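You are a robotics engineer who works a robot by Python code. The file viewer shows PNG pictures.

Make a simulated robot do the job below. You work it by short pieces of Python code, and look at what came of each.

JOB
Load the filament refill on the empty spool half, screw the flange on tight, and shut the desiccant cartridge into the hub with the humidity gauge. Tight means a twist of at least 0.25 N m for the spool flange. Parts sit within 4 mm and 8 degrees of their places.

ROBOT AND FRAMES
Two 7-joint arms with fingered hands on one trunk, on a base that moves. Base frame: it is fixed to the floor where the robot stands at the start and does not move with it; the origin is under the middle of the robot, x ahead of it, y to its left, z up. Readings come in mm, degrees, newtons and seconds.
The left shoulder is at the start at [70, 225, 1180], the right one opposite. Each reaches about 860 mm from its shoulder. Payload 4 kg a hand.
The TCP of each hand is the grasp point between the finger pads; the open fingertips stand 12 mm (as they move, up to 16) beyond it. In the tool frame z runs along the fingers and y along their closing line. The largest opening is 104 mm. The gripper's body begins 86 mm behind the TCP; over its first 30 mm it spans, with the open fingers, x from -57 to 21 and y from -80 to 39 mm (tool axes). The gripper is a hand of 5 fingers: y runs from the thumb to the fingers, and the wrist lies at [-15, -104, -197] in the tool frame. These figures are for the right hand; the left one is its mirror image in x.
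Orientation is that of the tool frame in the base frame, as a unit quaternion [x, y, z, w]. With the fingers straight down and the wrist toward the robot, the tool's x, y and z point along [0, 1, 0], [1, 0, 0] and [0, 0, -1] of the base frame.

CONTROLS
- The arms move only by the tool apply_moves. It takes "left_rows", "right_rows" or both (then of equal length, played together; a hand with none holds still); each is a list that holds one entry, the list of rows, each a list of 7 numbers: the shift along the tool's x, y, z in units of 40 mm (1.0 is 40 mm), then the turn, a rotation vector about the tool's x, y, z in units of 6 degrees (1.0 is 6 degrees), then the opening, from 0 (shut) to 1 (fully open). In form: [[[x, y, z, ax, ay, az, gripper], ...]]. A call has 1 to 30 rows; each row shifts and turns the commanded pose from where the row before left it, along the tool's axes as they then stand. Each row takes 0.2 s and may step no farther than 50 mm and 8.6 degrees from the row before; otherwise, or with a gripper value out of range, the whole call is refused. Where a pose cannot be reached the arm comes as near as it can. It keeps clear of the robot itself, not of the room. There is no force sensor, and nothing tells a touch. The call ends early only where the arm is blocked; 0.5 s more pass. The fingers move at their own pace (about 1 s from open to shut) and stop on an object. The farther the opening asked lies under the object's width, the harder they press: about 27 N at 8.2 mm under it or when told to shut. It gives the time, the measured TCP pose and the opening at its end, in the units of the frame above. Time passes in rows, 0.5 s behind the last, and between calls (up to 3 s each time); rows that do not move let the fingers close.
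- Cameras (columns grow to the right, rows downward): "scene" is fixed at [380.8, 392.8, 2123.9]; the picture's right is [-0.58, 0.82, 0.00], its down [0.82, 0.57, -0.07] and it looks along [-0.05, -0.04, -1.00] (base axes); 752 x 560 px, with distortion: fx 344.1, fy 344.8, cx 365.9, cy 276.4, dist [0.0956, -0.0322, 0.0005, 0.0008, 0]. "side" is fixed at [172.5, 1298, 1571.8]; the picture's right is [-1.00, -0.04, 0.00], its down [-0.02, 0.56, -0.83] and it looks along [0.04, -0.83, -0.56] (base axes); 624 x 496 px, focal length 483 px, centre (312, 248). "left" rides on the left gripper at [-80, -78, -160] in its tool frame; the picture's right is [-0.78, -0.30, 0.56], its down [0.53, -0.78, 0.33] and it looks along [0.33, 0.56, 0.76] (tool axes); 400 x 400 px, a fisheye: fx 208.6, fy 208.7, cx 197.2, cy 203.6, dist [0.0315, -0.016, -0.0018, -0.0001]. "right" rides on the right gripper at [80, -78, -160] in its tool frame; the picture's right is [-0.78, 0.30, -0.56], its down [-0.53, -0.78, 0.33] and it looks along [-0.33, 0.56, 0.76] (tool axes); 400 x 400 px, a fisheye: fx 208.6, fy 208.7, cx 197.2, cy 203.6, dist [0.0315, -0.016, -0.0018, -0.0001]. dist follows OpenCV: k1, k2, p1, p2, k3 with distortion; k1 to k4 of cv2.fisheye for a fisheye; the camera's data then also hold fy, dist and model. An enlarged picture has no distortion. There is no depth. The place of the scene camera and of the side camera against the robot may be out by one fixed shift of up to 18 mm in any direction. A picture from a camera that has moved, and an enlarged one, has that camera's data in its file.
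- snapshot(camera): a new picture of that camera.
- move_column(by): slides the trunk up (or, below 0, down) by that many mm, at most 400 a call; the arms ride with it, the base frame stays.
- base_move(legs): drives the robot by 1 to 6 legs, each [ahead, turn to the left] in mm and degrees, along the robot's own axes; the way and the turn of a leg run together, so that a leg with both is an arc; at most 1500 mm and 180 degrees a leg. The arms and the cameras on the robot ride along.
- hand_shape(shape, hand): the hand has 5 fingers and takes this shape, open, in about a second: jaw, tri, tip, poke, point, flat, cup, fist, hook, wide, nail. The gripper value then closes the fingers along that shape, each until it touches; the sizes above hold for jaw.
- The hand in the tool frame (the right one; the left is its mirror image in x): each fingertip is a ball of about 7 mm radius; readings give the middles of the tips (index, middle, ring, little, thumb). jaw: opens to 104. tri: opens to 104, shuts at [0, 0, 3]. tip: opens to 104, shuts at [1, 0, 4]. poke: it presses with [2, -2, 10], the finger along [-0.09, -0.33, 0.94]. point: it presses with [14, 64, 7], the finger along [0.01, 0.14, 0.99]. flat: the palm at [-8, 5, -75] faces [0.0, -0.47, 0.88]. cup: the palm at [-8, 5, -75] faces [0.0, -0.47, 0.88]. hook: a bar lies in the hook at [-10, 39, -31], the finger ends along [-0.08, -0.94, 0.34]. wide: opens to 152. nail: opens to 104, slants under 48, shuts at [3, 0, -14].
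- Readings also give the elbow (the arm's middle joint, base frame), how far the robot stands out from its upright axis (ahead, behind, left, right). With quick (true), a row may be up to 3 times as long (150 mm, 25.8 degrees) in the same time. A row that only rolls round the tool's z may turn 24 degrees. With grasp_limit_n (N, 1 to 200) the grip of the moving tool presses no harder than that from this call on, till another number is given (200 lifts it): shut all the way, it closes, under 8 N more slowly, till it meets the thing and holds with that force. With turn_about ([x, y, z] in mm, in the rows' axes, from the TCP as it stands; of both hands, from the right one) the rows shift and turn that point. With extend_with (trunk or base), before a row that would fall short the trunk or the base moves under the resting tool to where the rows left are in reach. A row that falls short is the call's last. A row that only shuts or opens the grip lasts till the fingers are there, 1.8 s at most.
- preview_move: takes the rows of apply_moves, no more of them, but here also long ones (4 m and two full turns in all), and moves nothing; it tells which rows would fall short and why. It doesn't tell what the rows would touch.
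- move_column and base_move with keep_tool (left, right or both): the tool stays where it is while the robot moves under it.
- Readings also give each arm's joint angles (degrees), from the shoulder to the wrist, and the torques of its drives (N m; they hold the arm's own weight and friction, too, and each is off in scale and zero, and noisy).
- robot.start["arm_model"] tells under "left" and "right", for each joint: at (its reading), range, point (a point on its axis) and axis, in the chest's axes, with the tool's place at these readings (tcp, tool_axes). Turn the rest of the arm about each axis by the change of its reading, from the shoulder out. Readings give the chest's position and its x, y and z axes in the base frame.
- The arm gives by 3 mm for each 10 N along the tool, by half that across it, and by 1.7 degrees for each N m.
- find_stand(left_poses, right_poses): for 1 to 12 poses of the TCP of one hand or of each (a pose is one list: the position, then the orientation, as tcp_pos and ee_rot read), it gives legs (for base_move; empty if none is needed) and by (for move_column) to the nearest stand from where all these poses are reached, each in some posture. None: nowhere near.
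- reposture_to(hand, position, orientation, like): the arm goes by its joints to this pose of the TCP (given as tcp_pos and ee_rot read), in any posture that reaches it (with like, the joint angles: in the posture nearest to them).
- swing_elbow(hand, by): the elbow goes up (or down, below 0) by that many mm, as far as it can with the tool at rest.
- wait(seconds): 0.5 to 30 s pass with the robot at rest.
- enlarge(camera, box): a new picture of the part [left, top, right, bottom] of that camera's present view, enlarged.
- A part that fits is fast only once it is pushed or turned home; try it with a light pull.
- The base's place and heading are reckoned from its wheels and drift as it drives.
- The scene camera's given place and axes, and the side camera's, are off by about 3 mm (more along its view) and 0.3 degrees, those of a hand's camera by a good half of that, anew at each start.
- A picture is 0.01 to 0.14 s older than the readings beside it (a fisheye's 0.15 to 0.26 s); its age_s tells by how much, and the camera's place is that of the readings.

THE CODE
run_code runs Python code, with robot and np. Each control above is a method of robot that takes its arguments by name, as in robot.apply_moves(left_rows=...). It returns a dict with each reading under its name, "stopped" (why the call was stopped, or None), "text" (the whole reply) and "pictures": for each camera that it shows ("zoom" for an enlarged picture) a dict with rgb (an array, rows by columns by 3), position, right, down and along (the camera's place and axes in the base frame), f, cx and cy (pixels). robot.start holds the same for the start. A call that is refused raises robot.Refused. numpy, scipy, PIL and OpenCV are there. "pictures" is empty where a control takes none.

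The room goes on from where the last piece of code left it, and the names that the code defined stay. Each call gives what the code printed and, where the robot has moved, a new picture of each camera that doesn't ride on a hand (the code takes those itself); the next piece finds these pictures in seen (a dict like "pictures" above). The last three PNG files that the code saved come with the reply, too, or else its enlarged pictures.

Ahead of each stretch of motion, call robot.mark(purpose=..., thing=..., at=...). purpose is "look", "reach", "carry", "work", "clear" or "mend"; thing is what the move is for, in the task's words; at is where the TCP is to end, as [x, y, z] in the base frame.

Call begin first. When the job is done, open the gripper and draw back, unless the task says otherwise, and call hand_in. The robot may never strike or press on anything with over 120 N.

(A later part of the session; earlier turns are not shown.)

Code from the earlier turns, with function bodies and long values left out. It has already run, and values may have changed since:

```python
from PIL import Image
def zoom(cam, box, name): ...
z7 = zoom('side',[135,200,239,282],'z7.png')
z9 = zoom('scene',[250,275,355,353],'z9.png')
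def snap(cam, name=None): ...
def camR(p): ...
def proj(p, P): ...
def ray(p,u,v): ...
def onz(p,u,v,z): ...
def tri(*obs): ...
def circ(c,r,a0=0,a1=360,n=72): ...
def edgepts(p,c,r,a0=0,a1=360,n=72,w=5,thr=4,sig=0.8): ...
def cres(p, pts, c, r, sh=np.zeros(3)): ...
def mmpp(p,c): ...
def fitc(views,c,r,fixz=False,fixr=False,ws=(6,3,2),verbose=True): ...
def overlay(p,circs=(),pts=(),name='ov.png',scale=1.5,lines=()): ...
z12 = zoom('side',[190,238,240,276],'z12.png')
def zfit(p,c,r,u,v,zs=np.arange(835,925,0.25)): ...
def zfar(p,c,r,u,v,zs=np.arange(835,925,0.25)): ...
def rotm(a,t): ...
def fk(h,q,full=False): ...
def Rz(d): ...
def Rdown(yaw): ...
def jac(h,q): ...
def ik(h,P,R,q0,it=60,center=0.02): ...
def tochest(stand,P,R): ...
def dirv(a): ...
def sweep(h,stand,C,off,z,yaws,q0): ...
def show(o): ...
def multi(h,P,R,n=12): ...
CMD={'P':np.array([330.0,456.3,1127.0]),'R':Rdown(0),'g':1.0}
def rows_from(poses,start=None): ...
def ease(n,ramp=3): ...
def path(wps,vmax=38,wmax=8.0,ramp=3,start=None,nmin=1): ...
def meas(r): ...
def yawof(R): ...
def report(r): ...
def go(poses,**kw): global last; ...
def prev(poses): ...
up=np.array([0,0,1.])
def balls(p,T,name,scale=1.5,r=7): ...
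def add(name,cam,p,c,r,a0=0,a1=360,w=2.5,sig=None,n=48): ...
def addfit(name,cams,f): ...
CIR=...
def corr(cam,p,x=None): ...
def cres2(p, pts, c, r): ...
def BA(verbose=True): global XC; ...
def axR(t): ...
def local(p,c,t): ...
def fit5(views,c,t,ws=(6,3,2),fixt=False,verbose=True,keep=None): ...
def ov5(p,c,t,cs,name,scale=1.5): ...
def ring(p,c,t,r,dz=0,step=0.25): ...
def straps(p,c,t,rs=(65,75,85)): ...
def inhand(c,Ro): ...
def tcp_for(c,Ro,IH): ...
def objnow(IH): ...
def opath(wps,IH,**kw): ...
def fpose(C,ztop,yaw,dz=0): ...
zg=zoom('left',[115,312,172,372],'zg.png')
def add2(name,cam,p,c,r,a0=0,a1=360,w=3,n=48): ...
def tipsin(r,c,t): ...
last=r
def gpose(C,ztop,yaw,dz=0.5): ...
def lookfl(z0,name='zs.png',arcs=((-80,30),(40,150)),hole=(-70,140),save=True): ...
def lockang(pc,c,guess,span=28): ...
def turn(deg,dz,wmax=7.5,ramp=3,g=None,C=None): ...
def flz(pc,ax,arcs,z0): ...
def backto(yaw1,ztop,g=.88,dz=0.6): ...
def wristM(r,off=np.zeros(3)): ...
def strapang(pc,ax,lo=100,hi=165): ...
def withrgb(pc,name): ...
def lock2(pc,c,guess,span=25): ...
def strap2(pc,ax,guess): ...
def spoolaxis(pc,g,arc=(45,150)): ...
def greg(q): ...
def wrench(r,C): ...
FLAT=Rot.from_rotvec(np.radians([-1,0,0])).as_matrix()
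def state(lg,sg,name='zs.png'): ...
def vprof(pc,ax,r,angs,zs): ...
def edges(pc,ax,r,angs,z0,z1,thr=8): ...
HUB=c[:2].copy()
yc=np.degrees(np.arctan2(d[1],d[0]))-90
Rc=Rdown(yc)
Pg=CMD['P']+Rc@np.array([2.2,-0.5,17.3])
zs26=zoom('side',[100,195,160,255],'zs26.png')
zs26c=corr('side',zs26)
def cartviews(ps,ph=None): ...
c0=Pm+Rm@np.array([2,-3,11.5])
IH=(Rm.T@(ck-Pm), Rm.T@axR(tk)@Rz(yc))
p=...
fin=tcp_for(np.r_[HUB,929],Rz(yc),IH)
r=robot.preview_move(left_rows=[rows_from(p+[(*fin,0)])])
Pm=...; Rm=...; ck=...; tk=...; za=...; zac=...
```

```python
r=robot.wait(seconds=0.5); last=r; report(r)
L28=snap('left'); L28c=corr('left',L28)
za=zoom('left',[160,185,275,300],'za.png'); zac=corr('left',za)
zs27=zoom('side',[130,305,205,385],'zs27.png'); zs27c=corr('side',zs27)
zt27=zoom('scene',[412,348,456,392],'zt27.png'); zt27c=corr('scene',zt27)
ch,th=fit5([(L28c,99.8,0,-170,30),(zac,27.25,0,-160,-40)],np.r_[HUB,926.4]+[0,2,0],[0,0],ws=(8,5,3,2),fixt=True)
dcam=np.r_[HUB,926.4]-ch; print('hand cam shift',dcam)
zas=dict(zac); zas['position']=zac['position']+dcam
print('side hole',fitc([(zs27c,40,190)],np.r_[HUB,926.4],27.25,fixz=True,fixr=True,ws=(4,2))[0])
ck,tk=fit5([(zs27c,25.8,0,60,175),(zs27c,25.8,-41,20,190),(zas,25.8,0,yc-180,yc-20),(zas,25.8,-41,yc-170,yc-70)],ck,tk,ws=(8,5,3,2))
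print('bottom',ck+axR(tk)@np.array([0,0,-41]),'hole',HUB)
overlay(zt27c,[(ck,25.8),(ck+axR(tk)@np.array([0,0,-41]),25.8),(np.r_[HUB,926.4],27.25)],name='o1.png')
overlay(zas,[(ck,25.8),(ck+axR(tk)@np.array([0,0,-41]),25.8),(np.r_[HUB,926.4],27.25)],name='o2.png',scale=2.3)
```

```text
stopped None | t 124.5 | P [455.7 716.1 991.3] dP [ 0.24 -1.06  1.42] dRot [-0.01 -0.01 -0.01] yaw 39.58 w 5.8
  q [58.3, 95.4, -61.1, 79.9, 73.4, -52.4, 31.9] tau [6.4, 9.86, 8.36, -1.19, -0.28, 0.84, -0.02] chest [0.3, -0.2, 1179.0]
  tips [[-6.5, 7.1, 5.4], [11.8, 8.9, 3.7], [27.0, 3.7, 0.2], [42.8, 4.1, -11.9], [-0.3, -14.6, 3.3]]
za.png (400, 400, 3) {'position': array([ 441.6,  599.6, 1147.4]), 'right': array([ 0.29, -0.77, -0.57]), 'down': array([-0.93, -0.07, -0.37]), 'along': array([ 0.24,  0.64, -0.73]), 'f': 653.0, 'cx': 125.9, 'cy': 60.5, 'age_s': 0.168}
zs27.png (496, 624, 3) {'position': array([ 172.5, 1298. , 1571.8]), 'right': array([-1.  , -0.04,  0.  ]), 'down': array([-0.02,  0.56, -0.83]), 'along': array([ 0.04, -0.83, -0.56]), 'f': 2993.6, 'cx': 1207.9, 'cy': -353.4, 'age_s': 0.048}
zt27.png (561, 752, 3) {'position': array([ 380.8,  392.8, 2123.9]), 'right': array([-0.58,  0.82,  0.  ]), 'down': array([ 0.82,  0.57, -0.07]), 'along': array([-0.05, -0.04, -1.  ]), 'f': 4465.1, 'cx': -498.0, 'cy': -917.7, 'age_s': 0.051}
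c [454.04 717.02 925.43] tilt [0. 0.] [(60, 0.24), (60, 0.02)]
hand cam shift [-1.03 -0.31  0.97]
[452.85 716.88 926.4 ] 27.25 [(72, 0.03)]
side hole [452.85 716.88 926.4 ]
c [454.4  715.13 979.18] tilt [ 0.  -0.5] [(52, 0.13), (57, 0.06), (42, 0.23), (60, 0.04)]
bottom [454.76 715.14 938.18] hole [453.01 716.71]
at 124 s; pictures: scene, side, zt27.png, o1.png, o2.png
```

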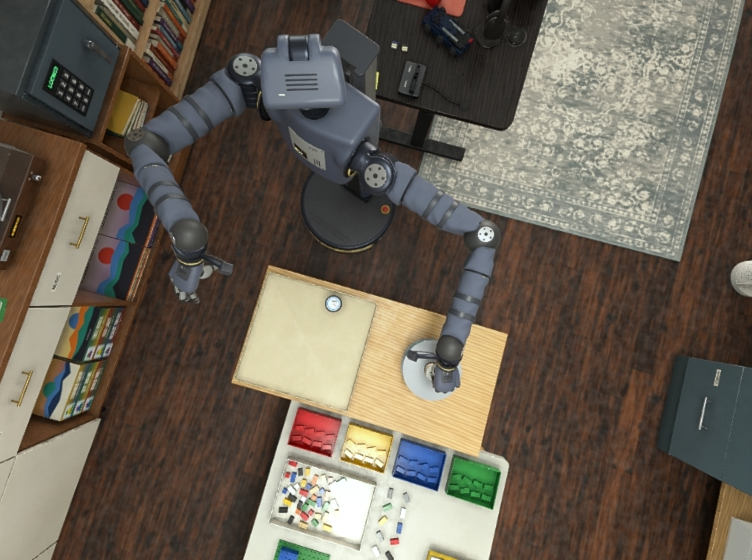

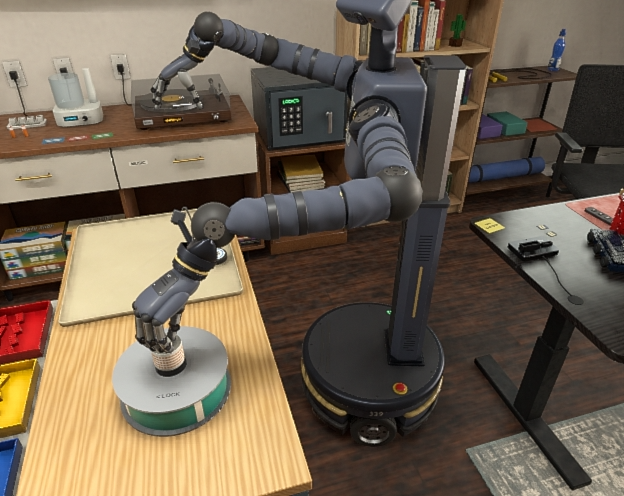

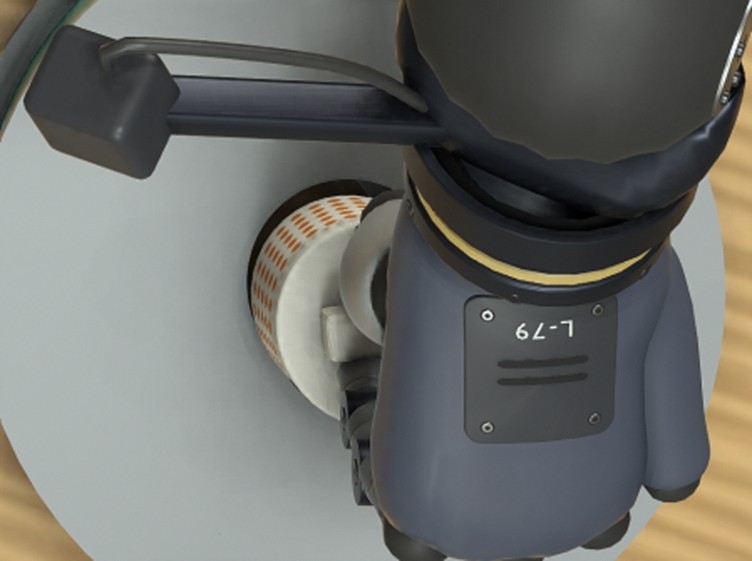

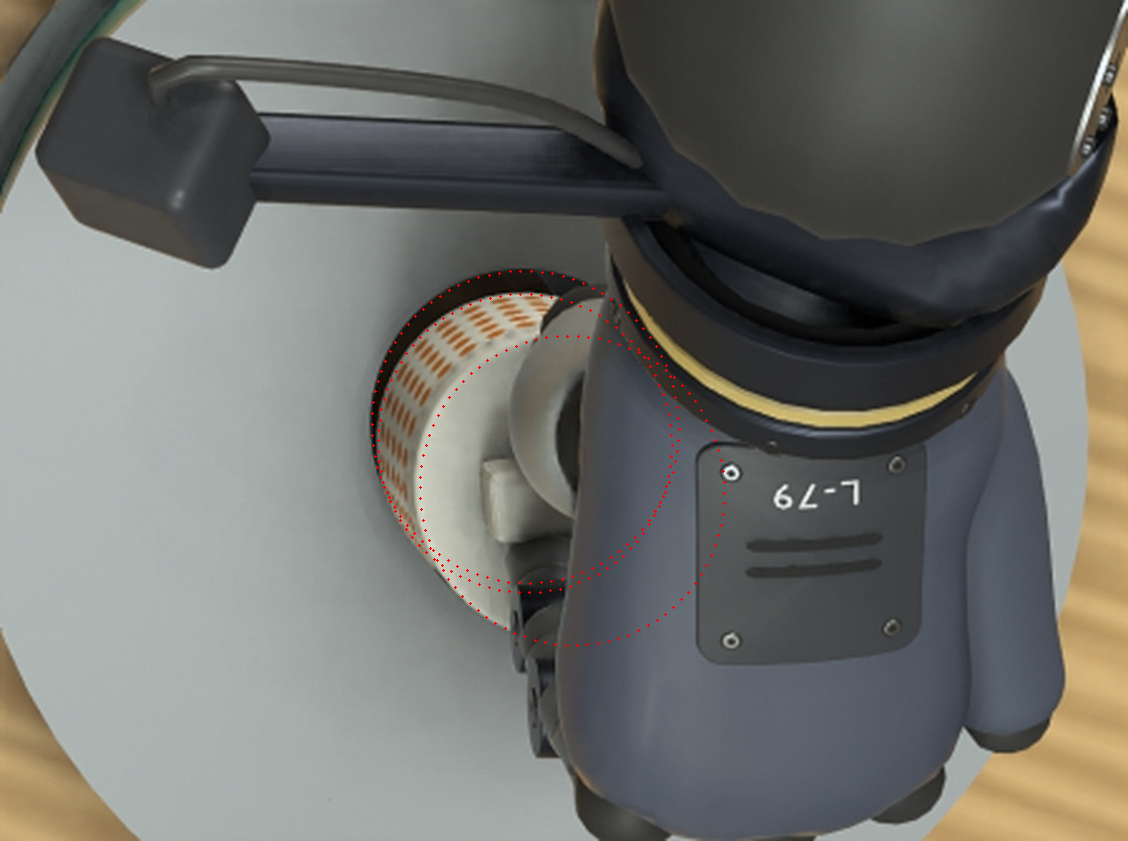

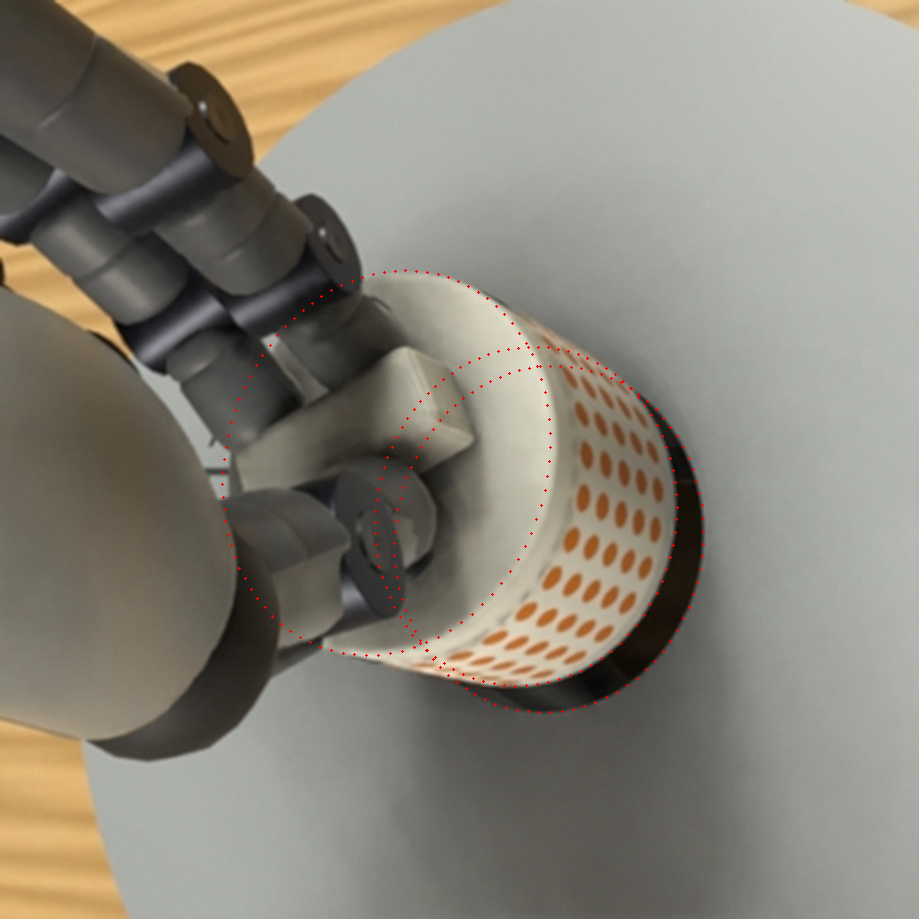

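```python
HUB=np.array([452.95,716.8])
IH=inhand(ck,axR(tk)@Rz(yc))
go(opath([(np.r_[HUB,969.8],Rz(yc),0)],IH,vmax=3.5,ramp=2)+[(*tcp_for(np.r_[HUB,969.8],Rz(yc),IH),0)])
def cartlook(c0):
    L=corr('left',snap('left'))
    za=corr('left',robot.enlarge(camera='left',box=[160,185,275,300])['pictures']['zoom'])
    zs=corr('side',robot.enlarge(camera='side',box=[130,305,205,385])['pictures']['zoom'])
    ch,th=fit5([(L,99.8,0,-170,30)],np.r_[HUB,926.4],[0,0],ws=(5,3,2),fixt=True)
    za['position']=za['position']+np.r_[HUB,926.4]-ch
    ck,tk=fit5([(zs,25.8,0,60,175),(zs,25.8,-41,20,190),(za,25.8,0,yc-180,yc-20),(za,25.8,-41,yc-170,yc-70)],c0,[0,0],ws=(5,3,2))
    b=ck+axR(tk)@np.array([0,0,-41]); print('bottom',b,'hole',HUB)
    overlay(za,[(ck,25.8),(b,25.8)],name='o1.png',scale=2.3); overlay(zs,[(ck,25.8),(b,25.8)],name='o2.png')
    return ck,tk
ck,tk=cartlook(np.r_[HUB,969.5])
```

```text
stopped None | t 125.6 | P [454.1 719.1 979.6] dP [-0.    0.27 -0.89] dRot [ 0.34  0.21 -0.14] yaw 39.42 w 5.8
  q [57.5, 94.8, -61.8, 78.7, 73.4, -51.4, 31.4] tau [6.39, 10.16, 7.94, -1.56, -0.17, 0.96, -0.02] chest [0.1, -0.2, 1179.0]
  tips [[-6.5, 7.1, 5.4], [11.8, 8.9, 3.7], [27.0, 3.7, 0.2], [42.8, 4.1, -11.9], [-0.3, -14.6, 3.3]]
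c [452.97 717.47 924.1 ] tilt [0. 0.] [(60, 0.01)]
c [453.44 717.96 968.26] tilt [ 1.41 -0.1 ] [(25, 0.25), (45, 0.1), (46, 0.06), (60, 0.04)]
bottom [453.51 718.97 927.27] hole [452.95 716.8 ]
at 126 s; pictures: scene, side, o1.png, o2.png
```

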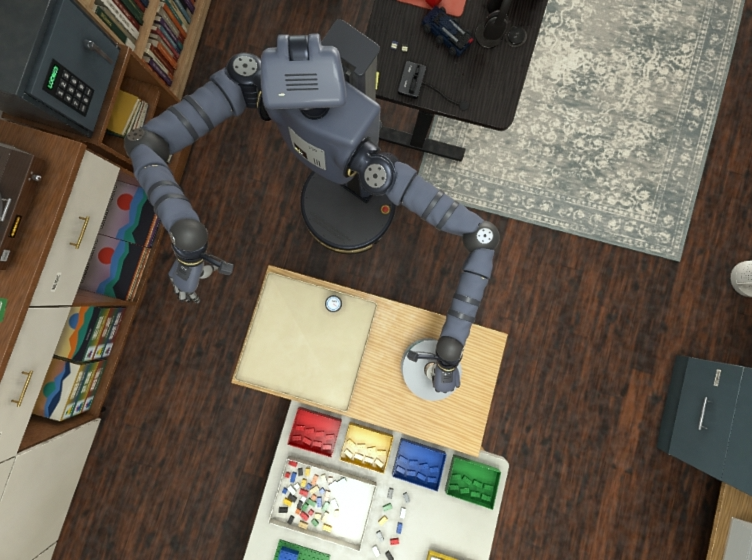

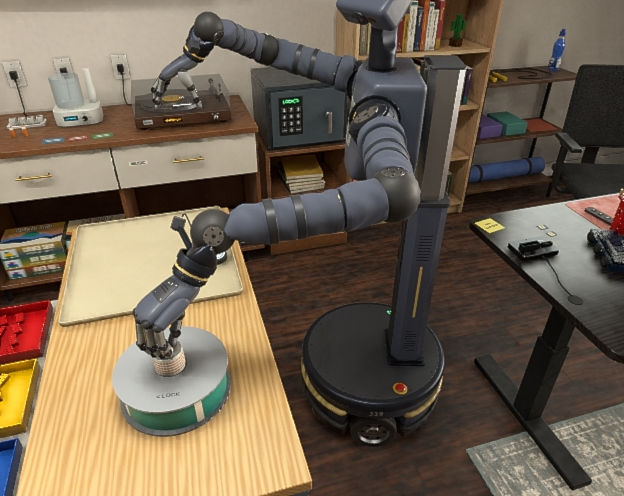

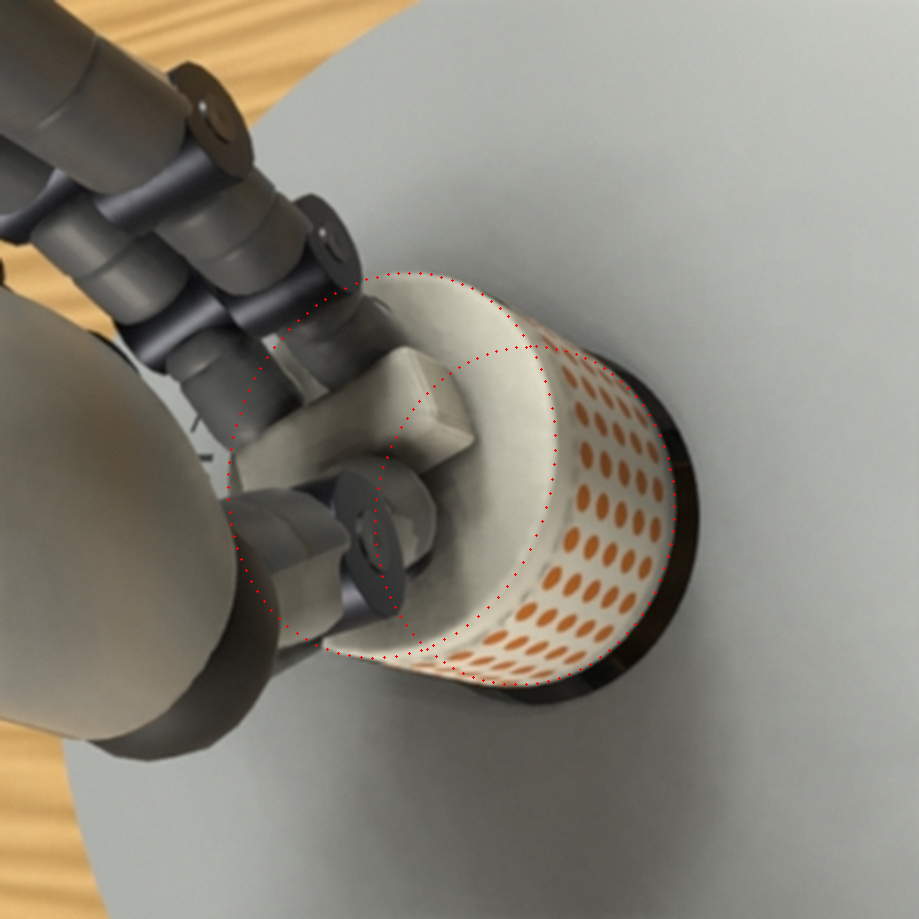

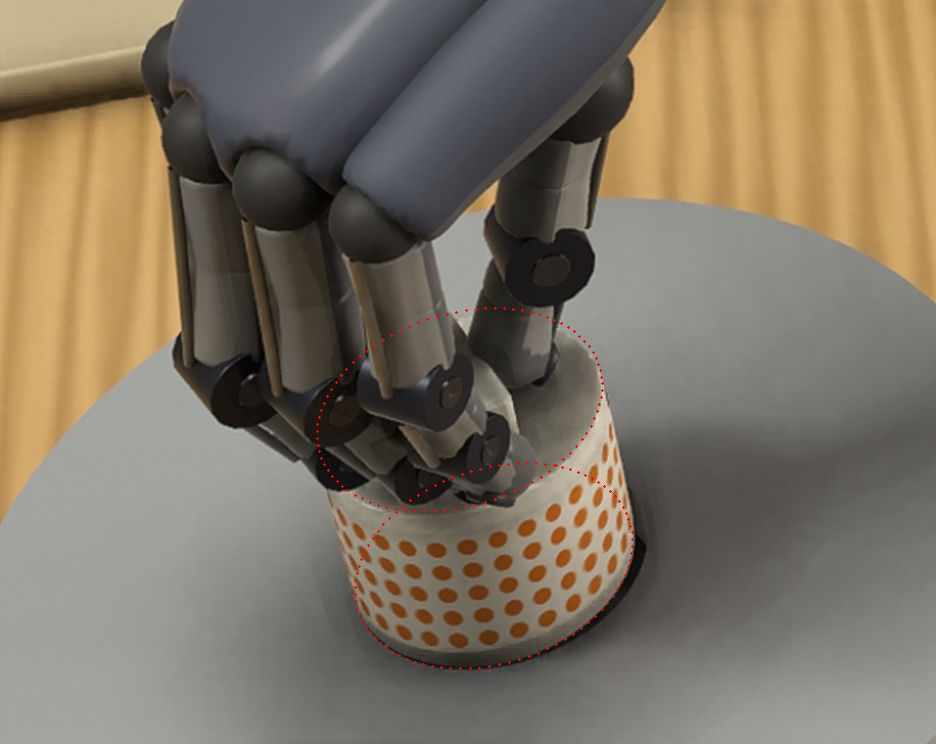

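```python
ck0,tk0=np.array([454.4,715.13,979.18]),np.array([0,-0.5])
ccam=camR(zas)@(ck0-zas['position']); bcam=camR(zas)@(ck0+axR(tk0)@np.array([0,0,-41])-zas['position'])
def cartlook2(name='o1.png'):
    L=corr('left',snap('left'))
    za=corr('left',robot.enlarge(camera='left',box=[160,185,275,300])['pictures']['zoom'])
    zs=corr('side',robot.enlarge(camera='side',box=[130,305,205,385])['pictures']['zoom'])
    ch,th=fit5([(L,99.8,0,-170,30)],np.r_[HUB,926.4],[0,0],ws=(5,3,2),fixt=True)
    ch2=fitc([(za,-160,-50)],ch,27.25,fixz=True,fixr=True,ws=(4,2))[0]
    za['position']=za['position']+np.r_[HUB,926.4]-ch2
    c=za['position']+ccam@camR(za); b=za['position']+bcam@camR(za); print('top',c,'bottom',b,'hole',HUB)
    overlay(za,[(c,25.8),(b,25.8),(np.r_[HUB,926.4],27.25)],name='o1.png',scale=2.3); overlay(zs,[(c,25.8),(b,25.8)],name='o2.png')
    return c,b,zs
c,b,zs=cartlook2()
fitc([(zs,60,170)],b,25.8,fixz=True,fixr=True,ws=(2,1.5))
```

```text
c [453.   717.47 924.08] tilt [0. 0.] [(60, 0.02)]
[452.77 717.37 924.08] 27.25 [(72, 0.01)]
top [453.75 718.32 969.24] bottom [453.64 718.34 928.24] hole [452.95 716.8 ]
[452.92 719.06 928.24] 25.8 [(28, 0.1)]
at 126 s; pictures: o1.png, o2.png
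```

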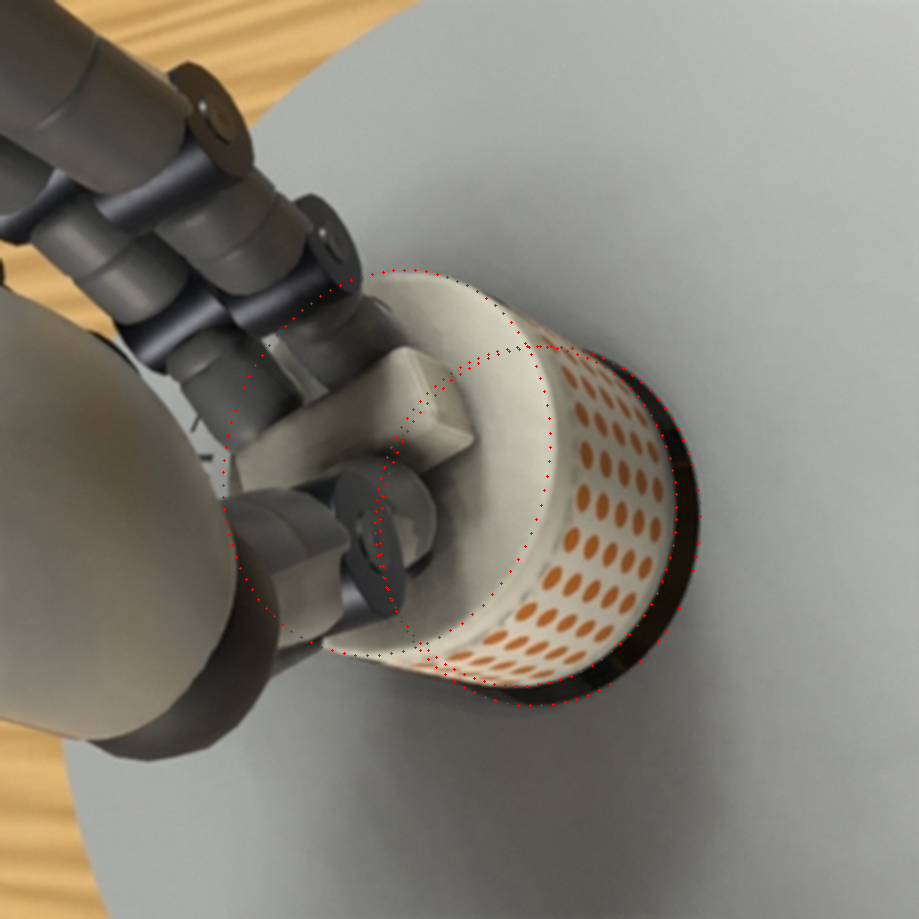

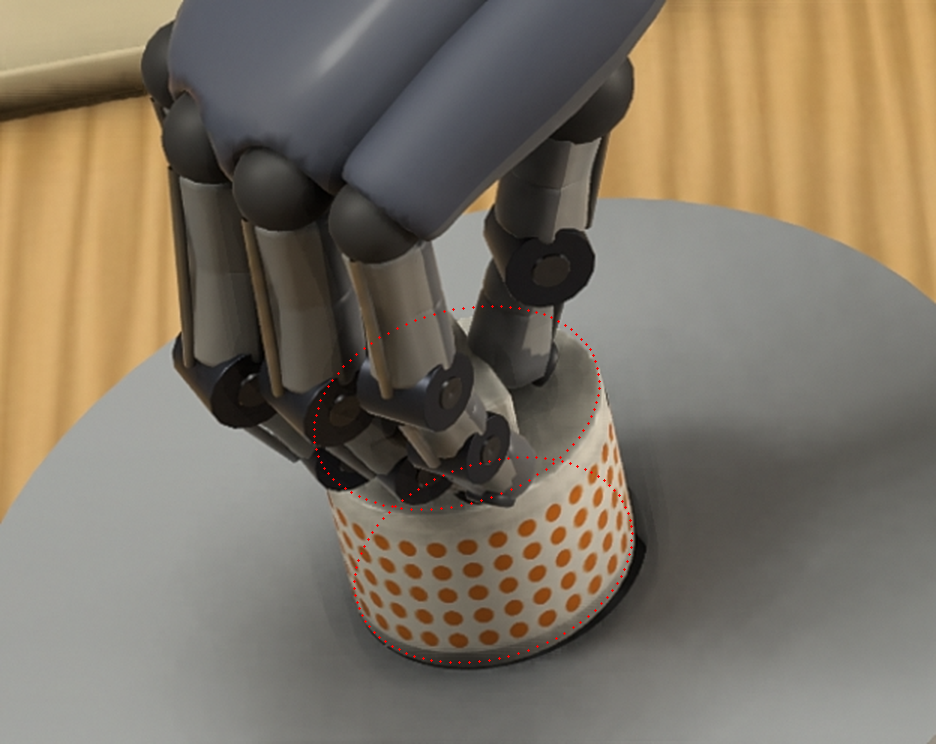

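```python
P1=CMD['P']+np.array([-0.45,-1.75,0]); Rk=CMD['R']
go([(P1,Rk,0),(P1-0.5*up,Rk,0)]+path([(P1-9*up,Rk,0)],vmax=2.5,ramp=2,start=(P1-0.5*up,Rk,0)))
za=zoom('left',[160,185,275,300],'za.png')
zs=zoom('side',[130,305,205,385],'zs.png')
print(wrench(last,np.r_[HUB,926])[0])
```

```text
stopped None | t 127.1 | P [454.8 717.2 972. ] dP [1.15 0.12 0.51] dRot [ 0.34  0.21 -0.14] yaw 39.42 w 5.8
  q [56.8, 94.9, -62.6, 79.2, 73.1, -50.1, 32.5] tau [6.41, 10.38, 8.2, -1.41, -0.18, 0.94, -0.07] chest [0.2, -0.2, 1179.0]
  tips [[-6.5, 7.1, 5.4], [11.8, 8.9, 3.7], [27.0, 3.7, 0.2], [42.8, 4.1, -11.9], [-0.3, -14.6, 3.3]]
za.png (400, 400, 3) {'position': array([ 441.1,  601. , 1128.6]), 'right': array([ 0.28, -0.77, -0.58]), 'down': array([-0.93, -0.07, -0.36]), 'along': array([ 0.23,  0.64, -0.73]), 'f': 653.0, 'cx': 125.9, 'cy': 60.5, 'age_s': 0.166}
zs.png (496, 624, 3) {'position': array([ 172.5, 1298. , 1571.8]), 'right': array([-1.  , -0.04,  0.  ]), 'down': array([-0.02,  0.56, -0.83]), 'along': array([ 0.04, -0.83, -0.56]), 'f': 2993.6, 'cx': 1207.9, 'cy': -353.4, 'age_s': 0.047}
[-1.32 -0.87 -0.33  0.2  -0.43 -0.09]
at 127 s; pictures: scene, side, za.png, zs.png
```

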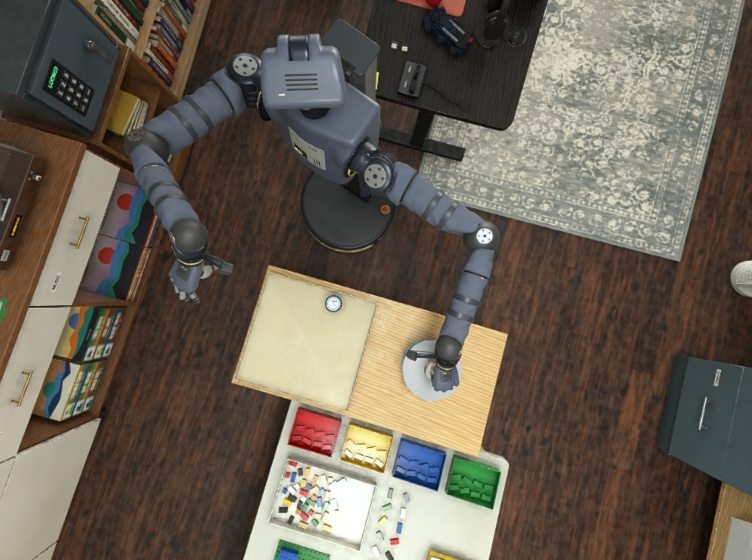

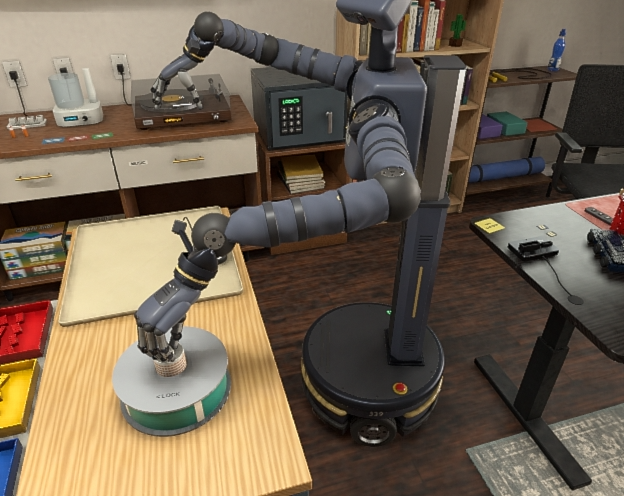

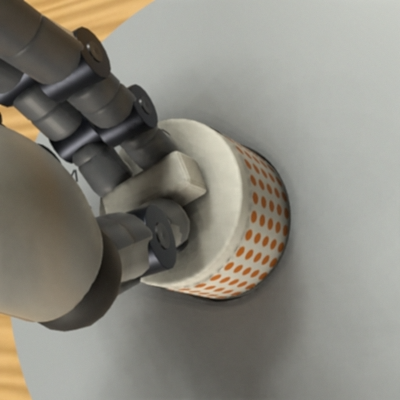

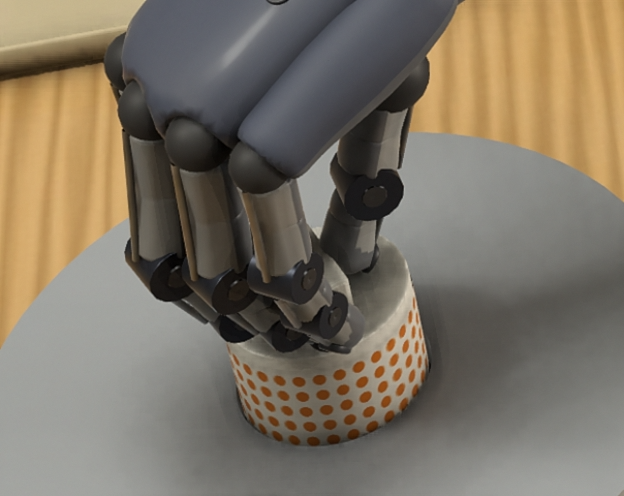

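```python
P2=CMD['P']+np.array([-0.3,-0.2,-33.5])
go(path([(P2,Rk,0)],vmax=7,ramp=2))
w=wrench(last,np.r_[HUB,926])[0]; print(w)
za=zoom('left',[160,185,275,300],'za0.png')
if abs(last['left_tcp_pos'][2]-P2[2])<3:
    robot.mark(purpose='clear',thing='desiccant cartridge',at=[float(x) for x in P2+25*up])
    go([(P2,Rk,.3)])
    za=zoom('left',[160,185,275,300],'za.png')
    zs=zoom('side',[130,305,205,385],'zs.png')
```

```text
stopped None | t 128.8 | P [453.9 715.8 940.1] dP [ 0.55 -1.08  2.11] dRot [ 0.18  0.16 -0.15] yaw 39.42 w 4.3
  q [54.0, 94.1, -65.5, 79.1, 72.0, -44.9, 35.6] tau [7.26, 10.78, 8.21, -1.32, -0.25, 0.76, 0.0] chest [0.2, -0.2, 1179.0]
  tips [[-4.7, 4.3, 3.4], [10.3, 4.8, 2.6], [26.8, 0.6, 0.1], [43.7, 3.5, -11.8], [-1.2, -11.0, 2.4]]
[-0.22 -2.12  0.71  0.44  0.04  0.29]
za0.png (400, 400, 3) {'position': array([ 441.5,  597.6, 1094.9]), 'right': array([ 0.28, -0.77, -0.58]), 'down': array([-0.93, -0.07, -0.36]), 'along': array([ 0.23,  0.64, -0.73]), 'f': 653.0, 'cx': 125.9, 'cy': 60.5, 'age_s': 0.178}
stopped None | t 130.1 | P [454.4 715.3 939.1] dP [ 1.05 -1.58  1.11] dRot [0.18 0.15 0.11] yaw 39.68 w 31.6
  q [54.0, 94.1, -65.5, 79.1, 72.0, -45.0, 35.6] tau [6.93, 11.44, 7.95, -1.86, -0.26, 0.76, 0.0] chest [0.2, -0.4, 1179.0]
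  tips [[-6.3, 23.3, 3.2], [10.7, 21.5, 4.4], [27.2, 22.7, 0.0], [41.3, 24.5, -12.7], [-0.9, -23.8, 2.8]]
za.png (400, 400, 3) {'position': array([ 441.4,  598.3, 1095.1]), 'right': array([ 0.28, -0.77, -0.58]), 'down': array([-0.93, -0.07, -0.36]), 'along': array([ 0.23,  0.64, -0.73]), 'f': 653.0, 'cx': 125.9, 'cy': 60.5, 'age_s': 0.157}
zs.png (496, 624, 3) {'position': array([ 172.5, 1298. , 1571.8]), 'right': array([-1.  , -0.04,  0.  ]), 'down': array([-0.02,  0.56, -0.83]), 'along': array([ 0.04, -0.83, -0.56]), 'f': 2993.6, 'cx': 1207.9, 'cy': -353.4, 'age_s': 0.038}
at 130 s; pictures: scene, side, za0.png, za.png, zs.png
```

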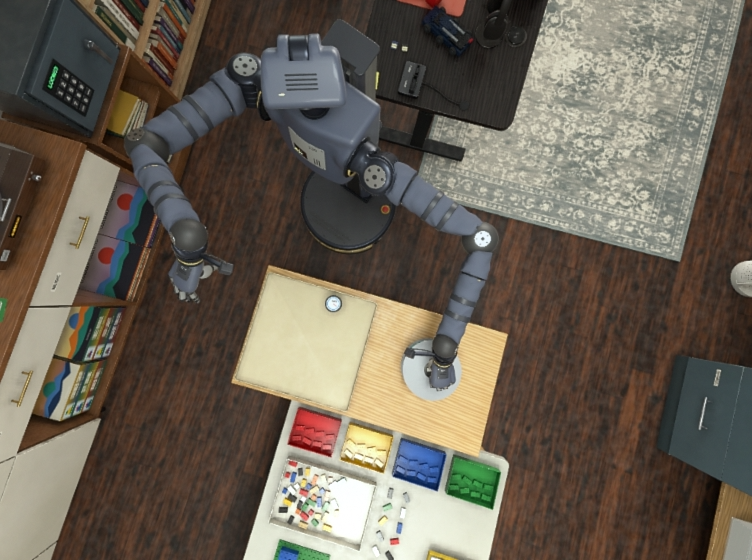

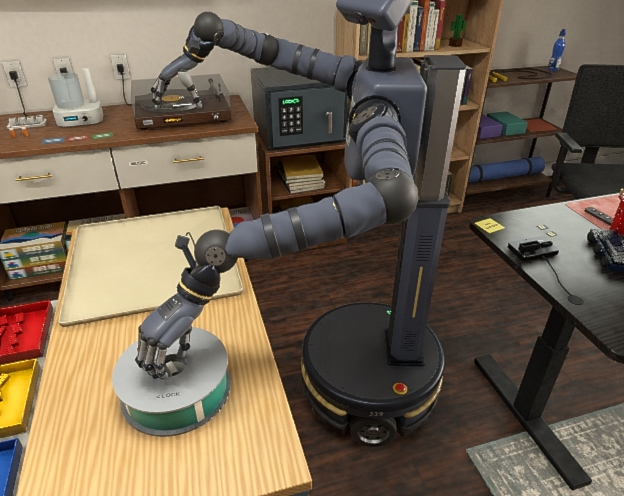

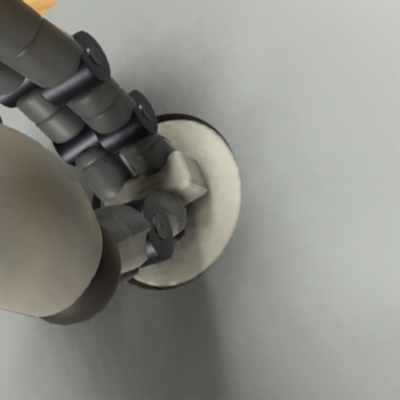

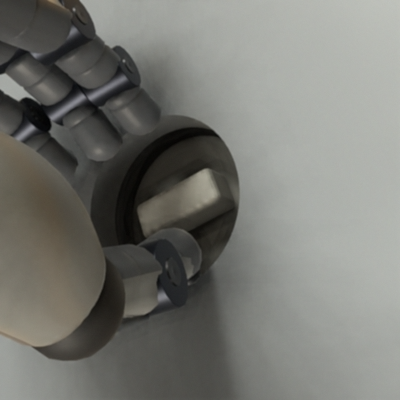

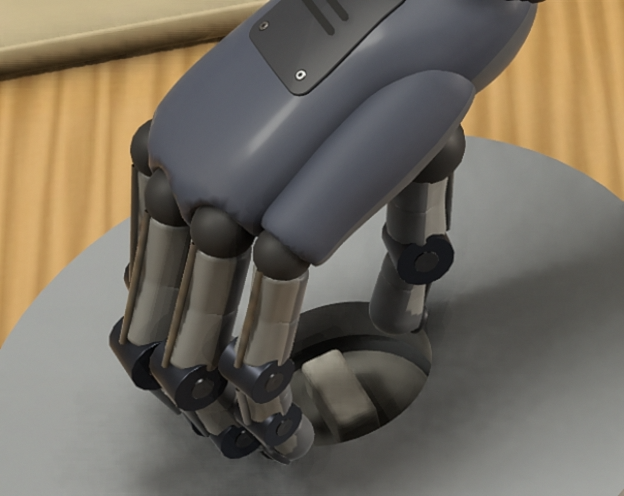

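```python
zt30=zoom('scene',[312,280,356,324],'zt30.png'); zt30c=corr('scene',zt30)
g=fitc([(zt30c,)],CIR['ga'][:3],25.07,fixz=True,ws=(5,3))
GAc=g[0].copy()
z12c=corr('side',z12); z7c=corr('side',z7); z9c=corr('scene',z9)
A=np.arange(85,125,2.)
print('head r', fitc([(zt30c,)],GAc-2*up,30.7,fixz=True,ws=(4,2))[:2])
print('side edges r30.7',edges(z12c,CIR['ga'][:2],30.7,A,860,886,thr=6))
print('side edges r26.5',edges(z12c,CIR['ga'][:2],26.5,A,858,872,thr=6))
zgc=corr('left',zg); A2=np.arange(-60,-20,2.)
print('hand edges r30.7',edges(zgc,CIR['ga'][:2],30.7,A2,858,886,thr=6))
Image.fromarray(np.clip((zg['rgb']/255.)**0.5*300,0,255).astype(np.uint8)).resize((900,900),Image.BICUBIC).save('e1.png')
Image.fromarray(np.clip((z12['rgb']/255.)**0.5*300,0,255).astype(np.uint8)).resize((936,744),Image.BICUBIC).save('e2.png')
U=np.array([np.cos(np.radians(19.5)),np.sin(np.radians(19.5)),0])
for z in (868,872,876): print(z,'rim u (scene)',onz(z9c,640,120,z)@U,'(side)',onz(z12c,545,200,z)@U,'gauge u',GAc@U)
```

```text
zt30.png (561, 752, 3) {'position': array([ 380.8,  392.8, 2123.9]), 'right': array([-0.58,  0.82,  0.  ]), 'down': array([ 0.82,  0.57, -0.07]), 'along': array([-0.05, -0.04, -1.  ]), 'f': 4401.9, 'cx': 783.6, 'cy': -45.7, 'age_s': 0.041}
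[465.8  305.78 882.13] 24.94 [(72, 0.03)]
[465.55 306.07 880.13] 31.06 [(70, 0.41)]
head r (array([465.55, 306.07, 880.13]), np.float64(31.058971579982764))
side edges r30.7 [(860.85, 11), (862.7, 26), (864.15, 118), (867.7, 31), (868.5, 59), (881.15, 48), (882.35, 46), (885.1, 21), (885.75, 267)]
side edges r26.5 [(858.55, 14), (859.8, 25), (861.1, 117), (864.65, 35), (865.45, 61)]
hand edges r30.7 [(860.85, 31), (863.45, 35), (864.55, 37), (868.75, 24), (882.25, 47), (883.45, 22)]
868 rim u (scene) 493.30201792645124 (side) 492.38923420600725 gauge u 541.1555270642613
872 rim u (scene) 493.3170817927069 (side) 493.0017054390494 gauge u 541.1555270642613
876 rim u (scene) 493.33214565896265 (side) 493.6141766720915 gauge u 541.1555270642613
at 130 s; pictures: zt30.png, e1.png, e2.png
```

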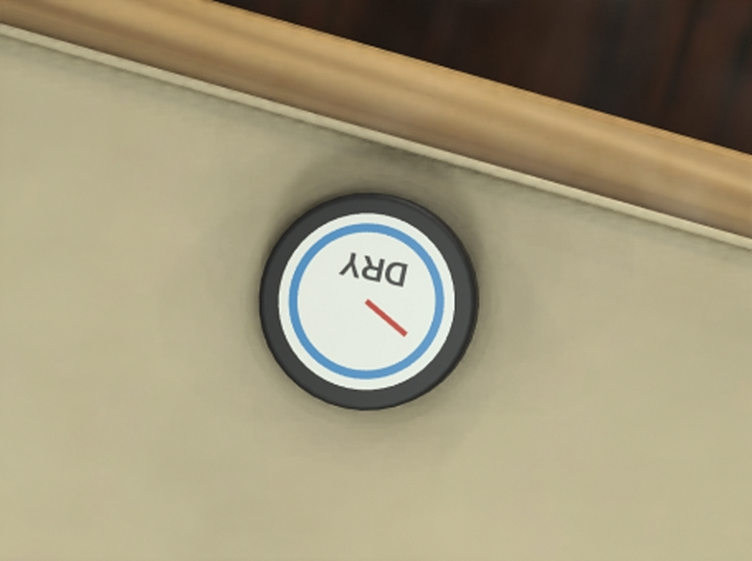

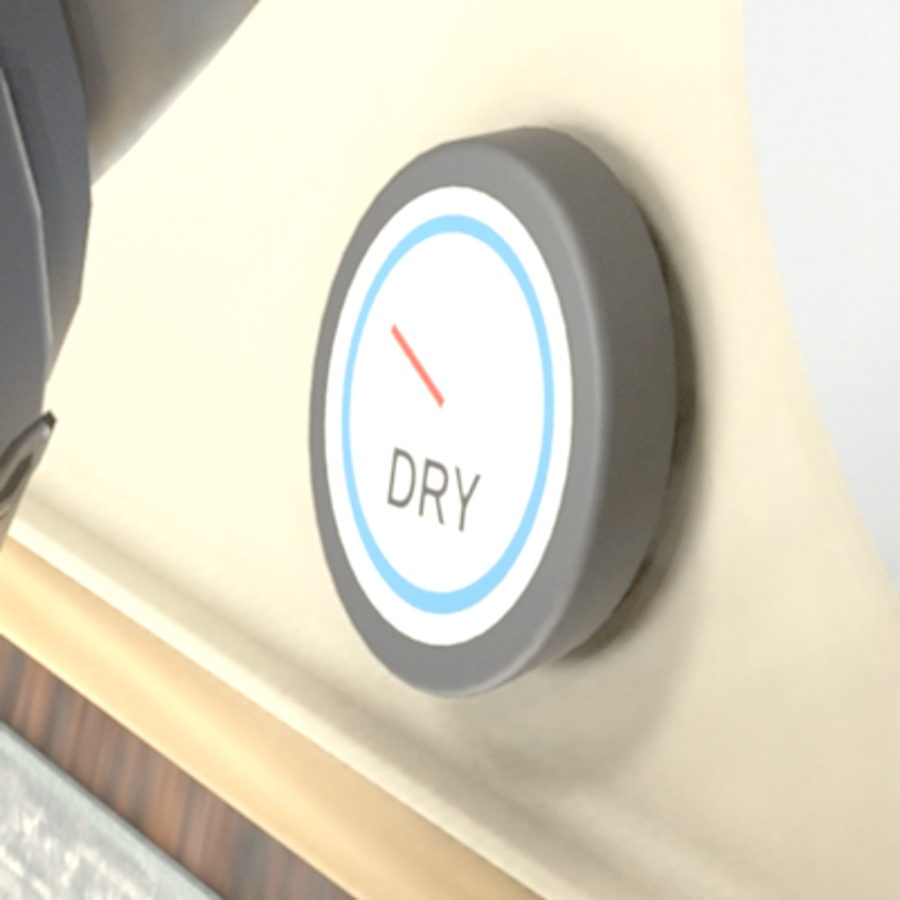

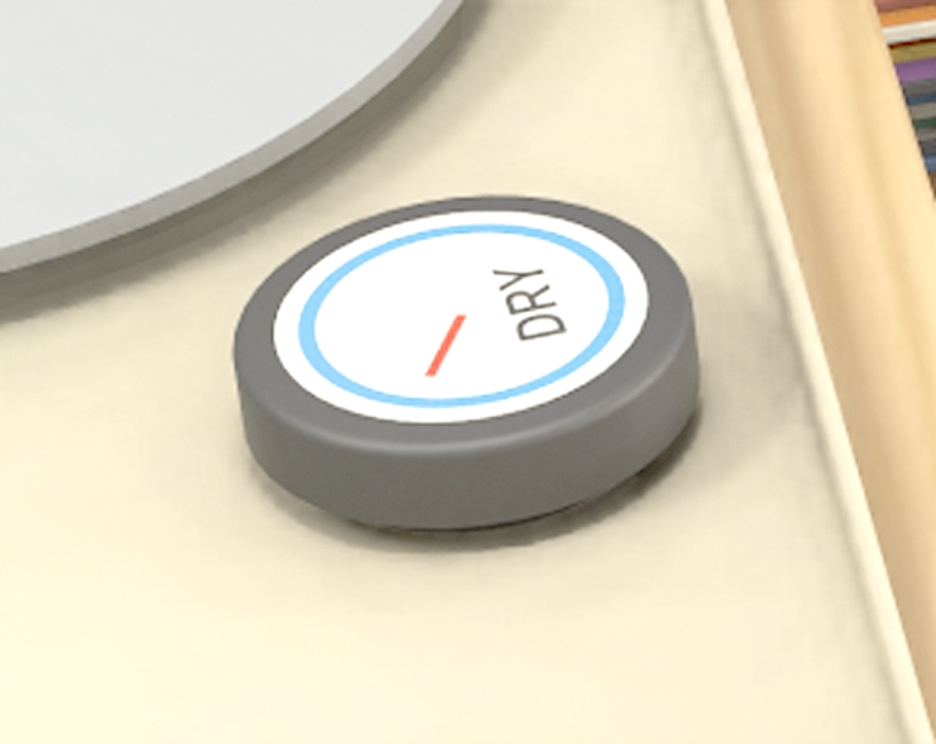

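```python
yg=62; Rg=Rdown(yg)@FLAT
GG=np.r_[GAc[:2],GAc[2]-1.2]+Rdown(yg)@np.array([-1.5,0,0])
pg=path([(CMD['P']+np.array([0,-8,22]),CMD['R'],.36),(np.array([462,540,968.]),Rdown(48),.6),(np.array([466,345,935.]),Rdown(59),.76),(GG+26*up,Rg,.77)],vmax=38,ramp=4)
r=robot.preview_move(left_rows=[rows_from(pg+[(GG,Rg,.7),(GG+80*up,Rg,0),(np.r_[HUB,965],Rdown(35),0),(np.r_[HUB,930],Rdown(35),0)])]); print(len(pg),r['text'].split('\n')[0])
if r['text'].startswith('every row'):
    robot.mark(purpose='reach',thing='humidity gauge',at=[float(x) for x in GG])
    go(pg+[pg[-1]])
    za=zoom('left',[160,180,275,295],'za.png'); zac=corr('left',za)
    zt31=zoom('scene',[412,350,452,390],'zt31.png'); zt31c=corr('scene',zt31)
    zs31=zoom('side',[145,342,197,386],'zs31.png'); zs31c=corr('side',zs31)
    k=fitc([(zac,)],GAc,25.0,fixr=True,ws=(10,5,3))
    Pm,Rm=meas(last); print('gauge in tool',Rm.T@(k[0]-Pm),'by fixed cams',Rm.T@(GAc-Pm))
```

```text
15 every row is in reach
stopped None | t 133.6 | P [467.  302.5 907.7] dP [-0.13 -2.57  0.77] dRot [ 0.09  0.11 -0.02] yaw 61.98 w 78.5
  q [60.9, 55.3, -71.3, 122.7, 40.3, -114.6, 117.6] tau [11.84, 3.48, 6.43, 0.19, -0.68, -0.14, -0.02] chest [0.4, 0.5, 1181.8]
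  tips [[-6.7, 46.8, 3.8], [11.1, 46.8, 4.7], [26.4, 46.8, 0.7], [42.3, 46.4, -14.2], [0.2, -48.2, 3.3]]
za.png (400, 400, 3) {'position': array([ 499.7,  195.6, 1066.3]), 'right': array([ 0.55, -0.62, -0.56]), 'down': array([-0.84, -0.43, -0.34]), 'along': array([-0.03,  0.66, -0.75]), 'f': 658.3, 'cx': 125.9, 'cy': 77.9, 'age_s': 0.18}
zt31.png (561, 752, 3) {'position': array([ 380.8,  392.8, 2123.9]), 'right': array([-0.58,  0.82,  0.  ]), 'down': array([ 0.82,  0.57, -0.07]), 'along': array([-0.05, -0.04, -1.  ]), 'f': 4904.5, 'cx': -555.8, 'cy': -1035.6, 'age_s': 0.031}
zs31.png (496, 624, 3) {'position': array([ 172.5, 1298. , 1571.8]), 'right': array([-1.  , -0.04,  0.  ]), 'down': array([-0.02,  0.56, -0.83]), 'along': array([ 0.04, -0.83, -0.56]), 'f': 5442.8, 'cx': 1901.5, 'cy': -1059.6, 'age_s': 0.027}
[465.13 306.63 881.82] 25.0 [(72, 0.01)]
gauge in tool [ 3.53  2.3  25.94] by fixed cams [ 2.54  1.87 25.61]
at 134 s; pictures: scene, side, za.png, zt31.png, zs31.png
```

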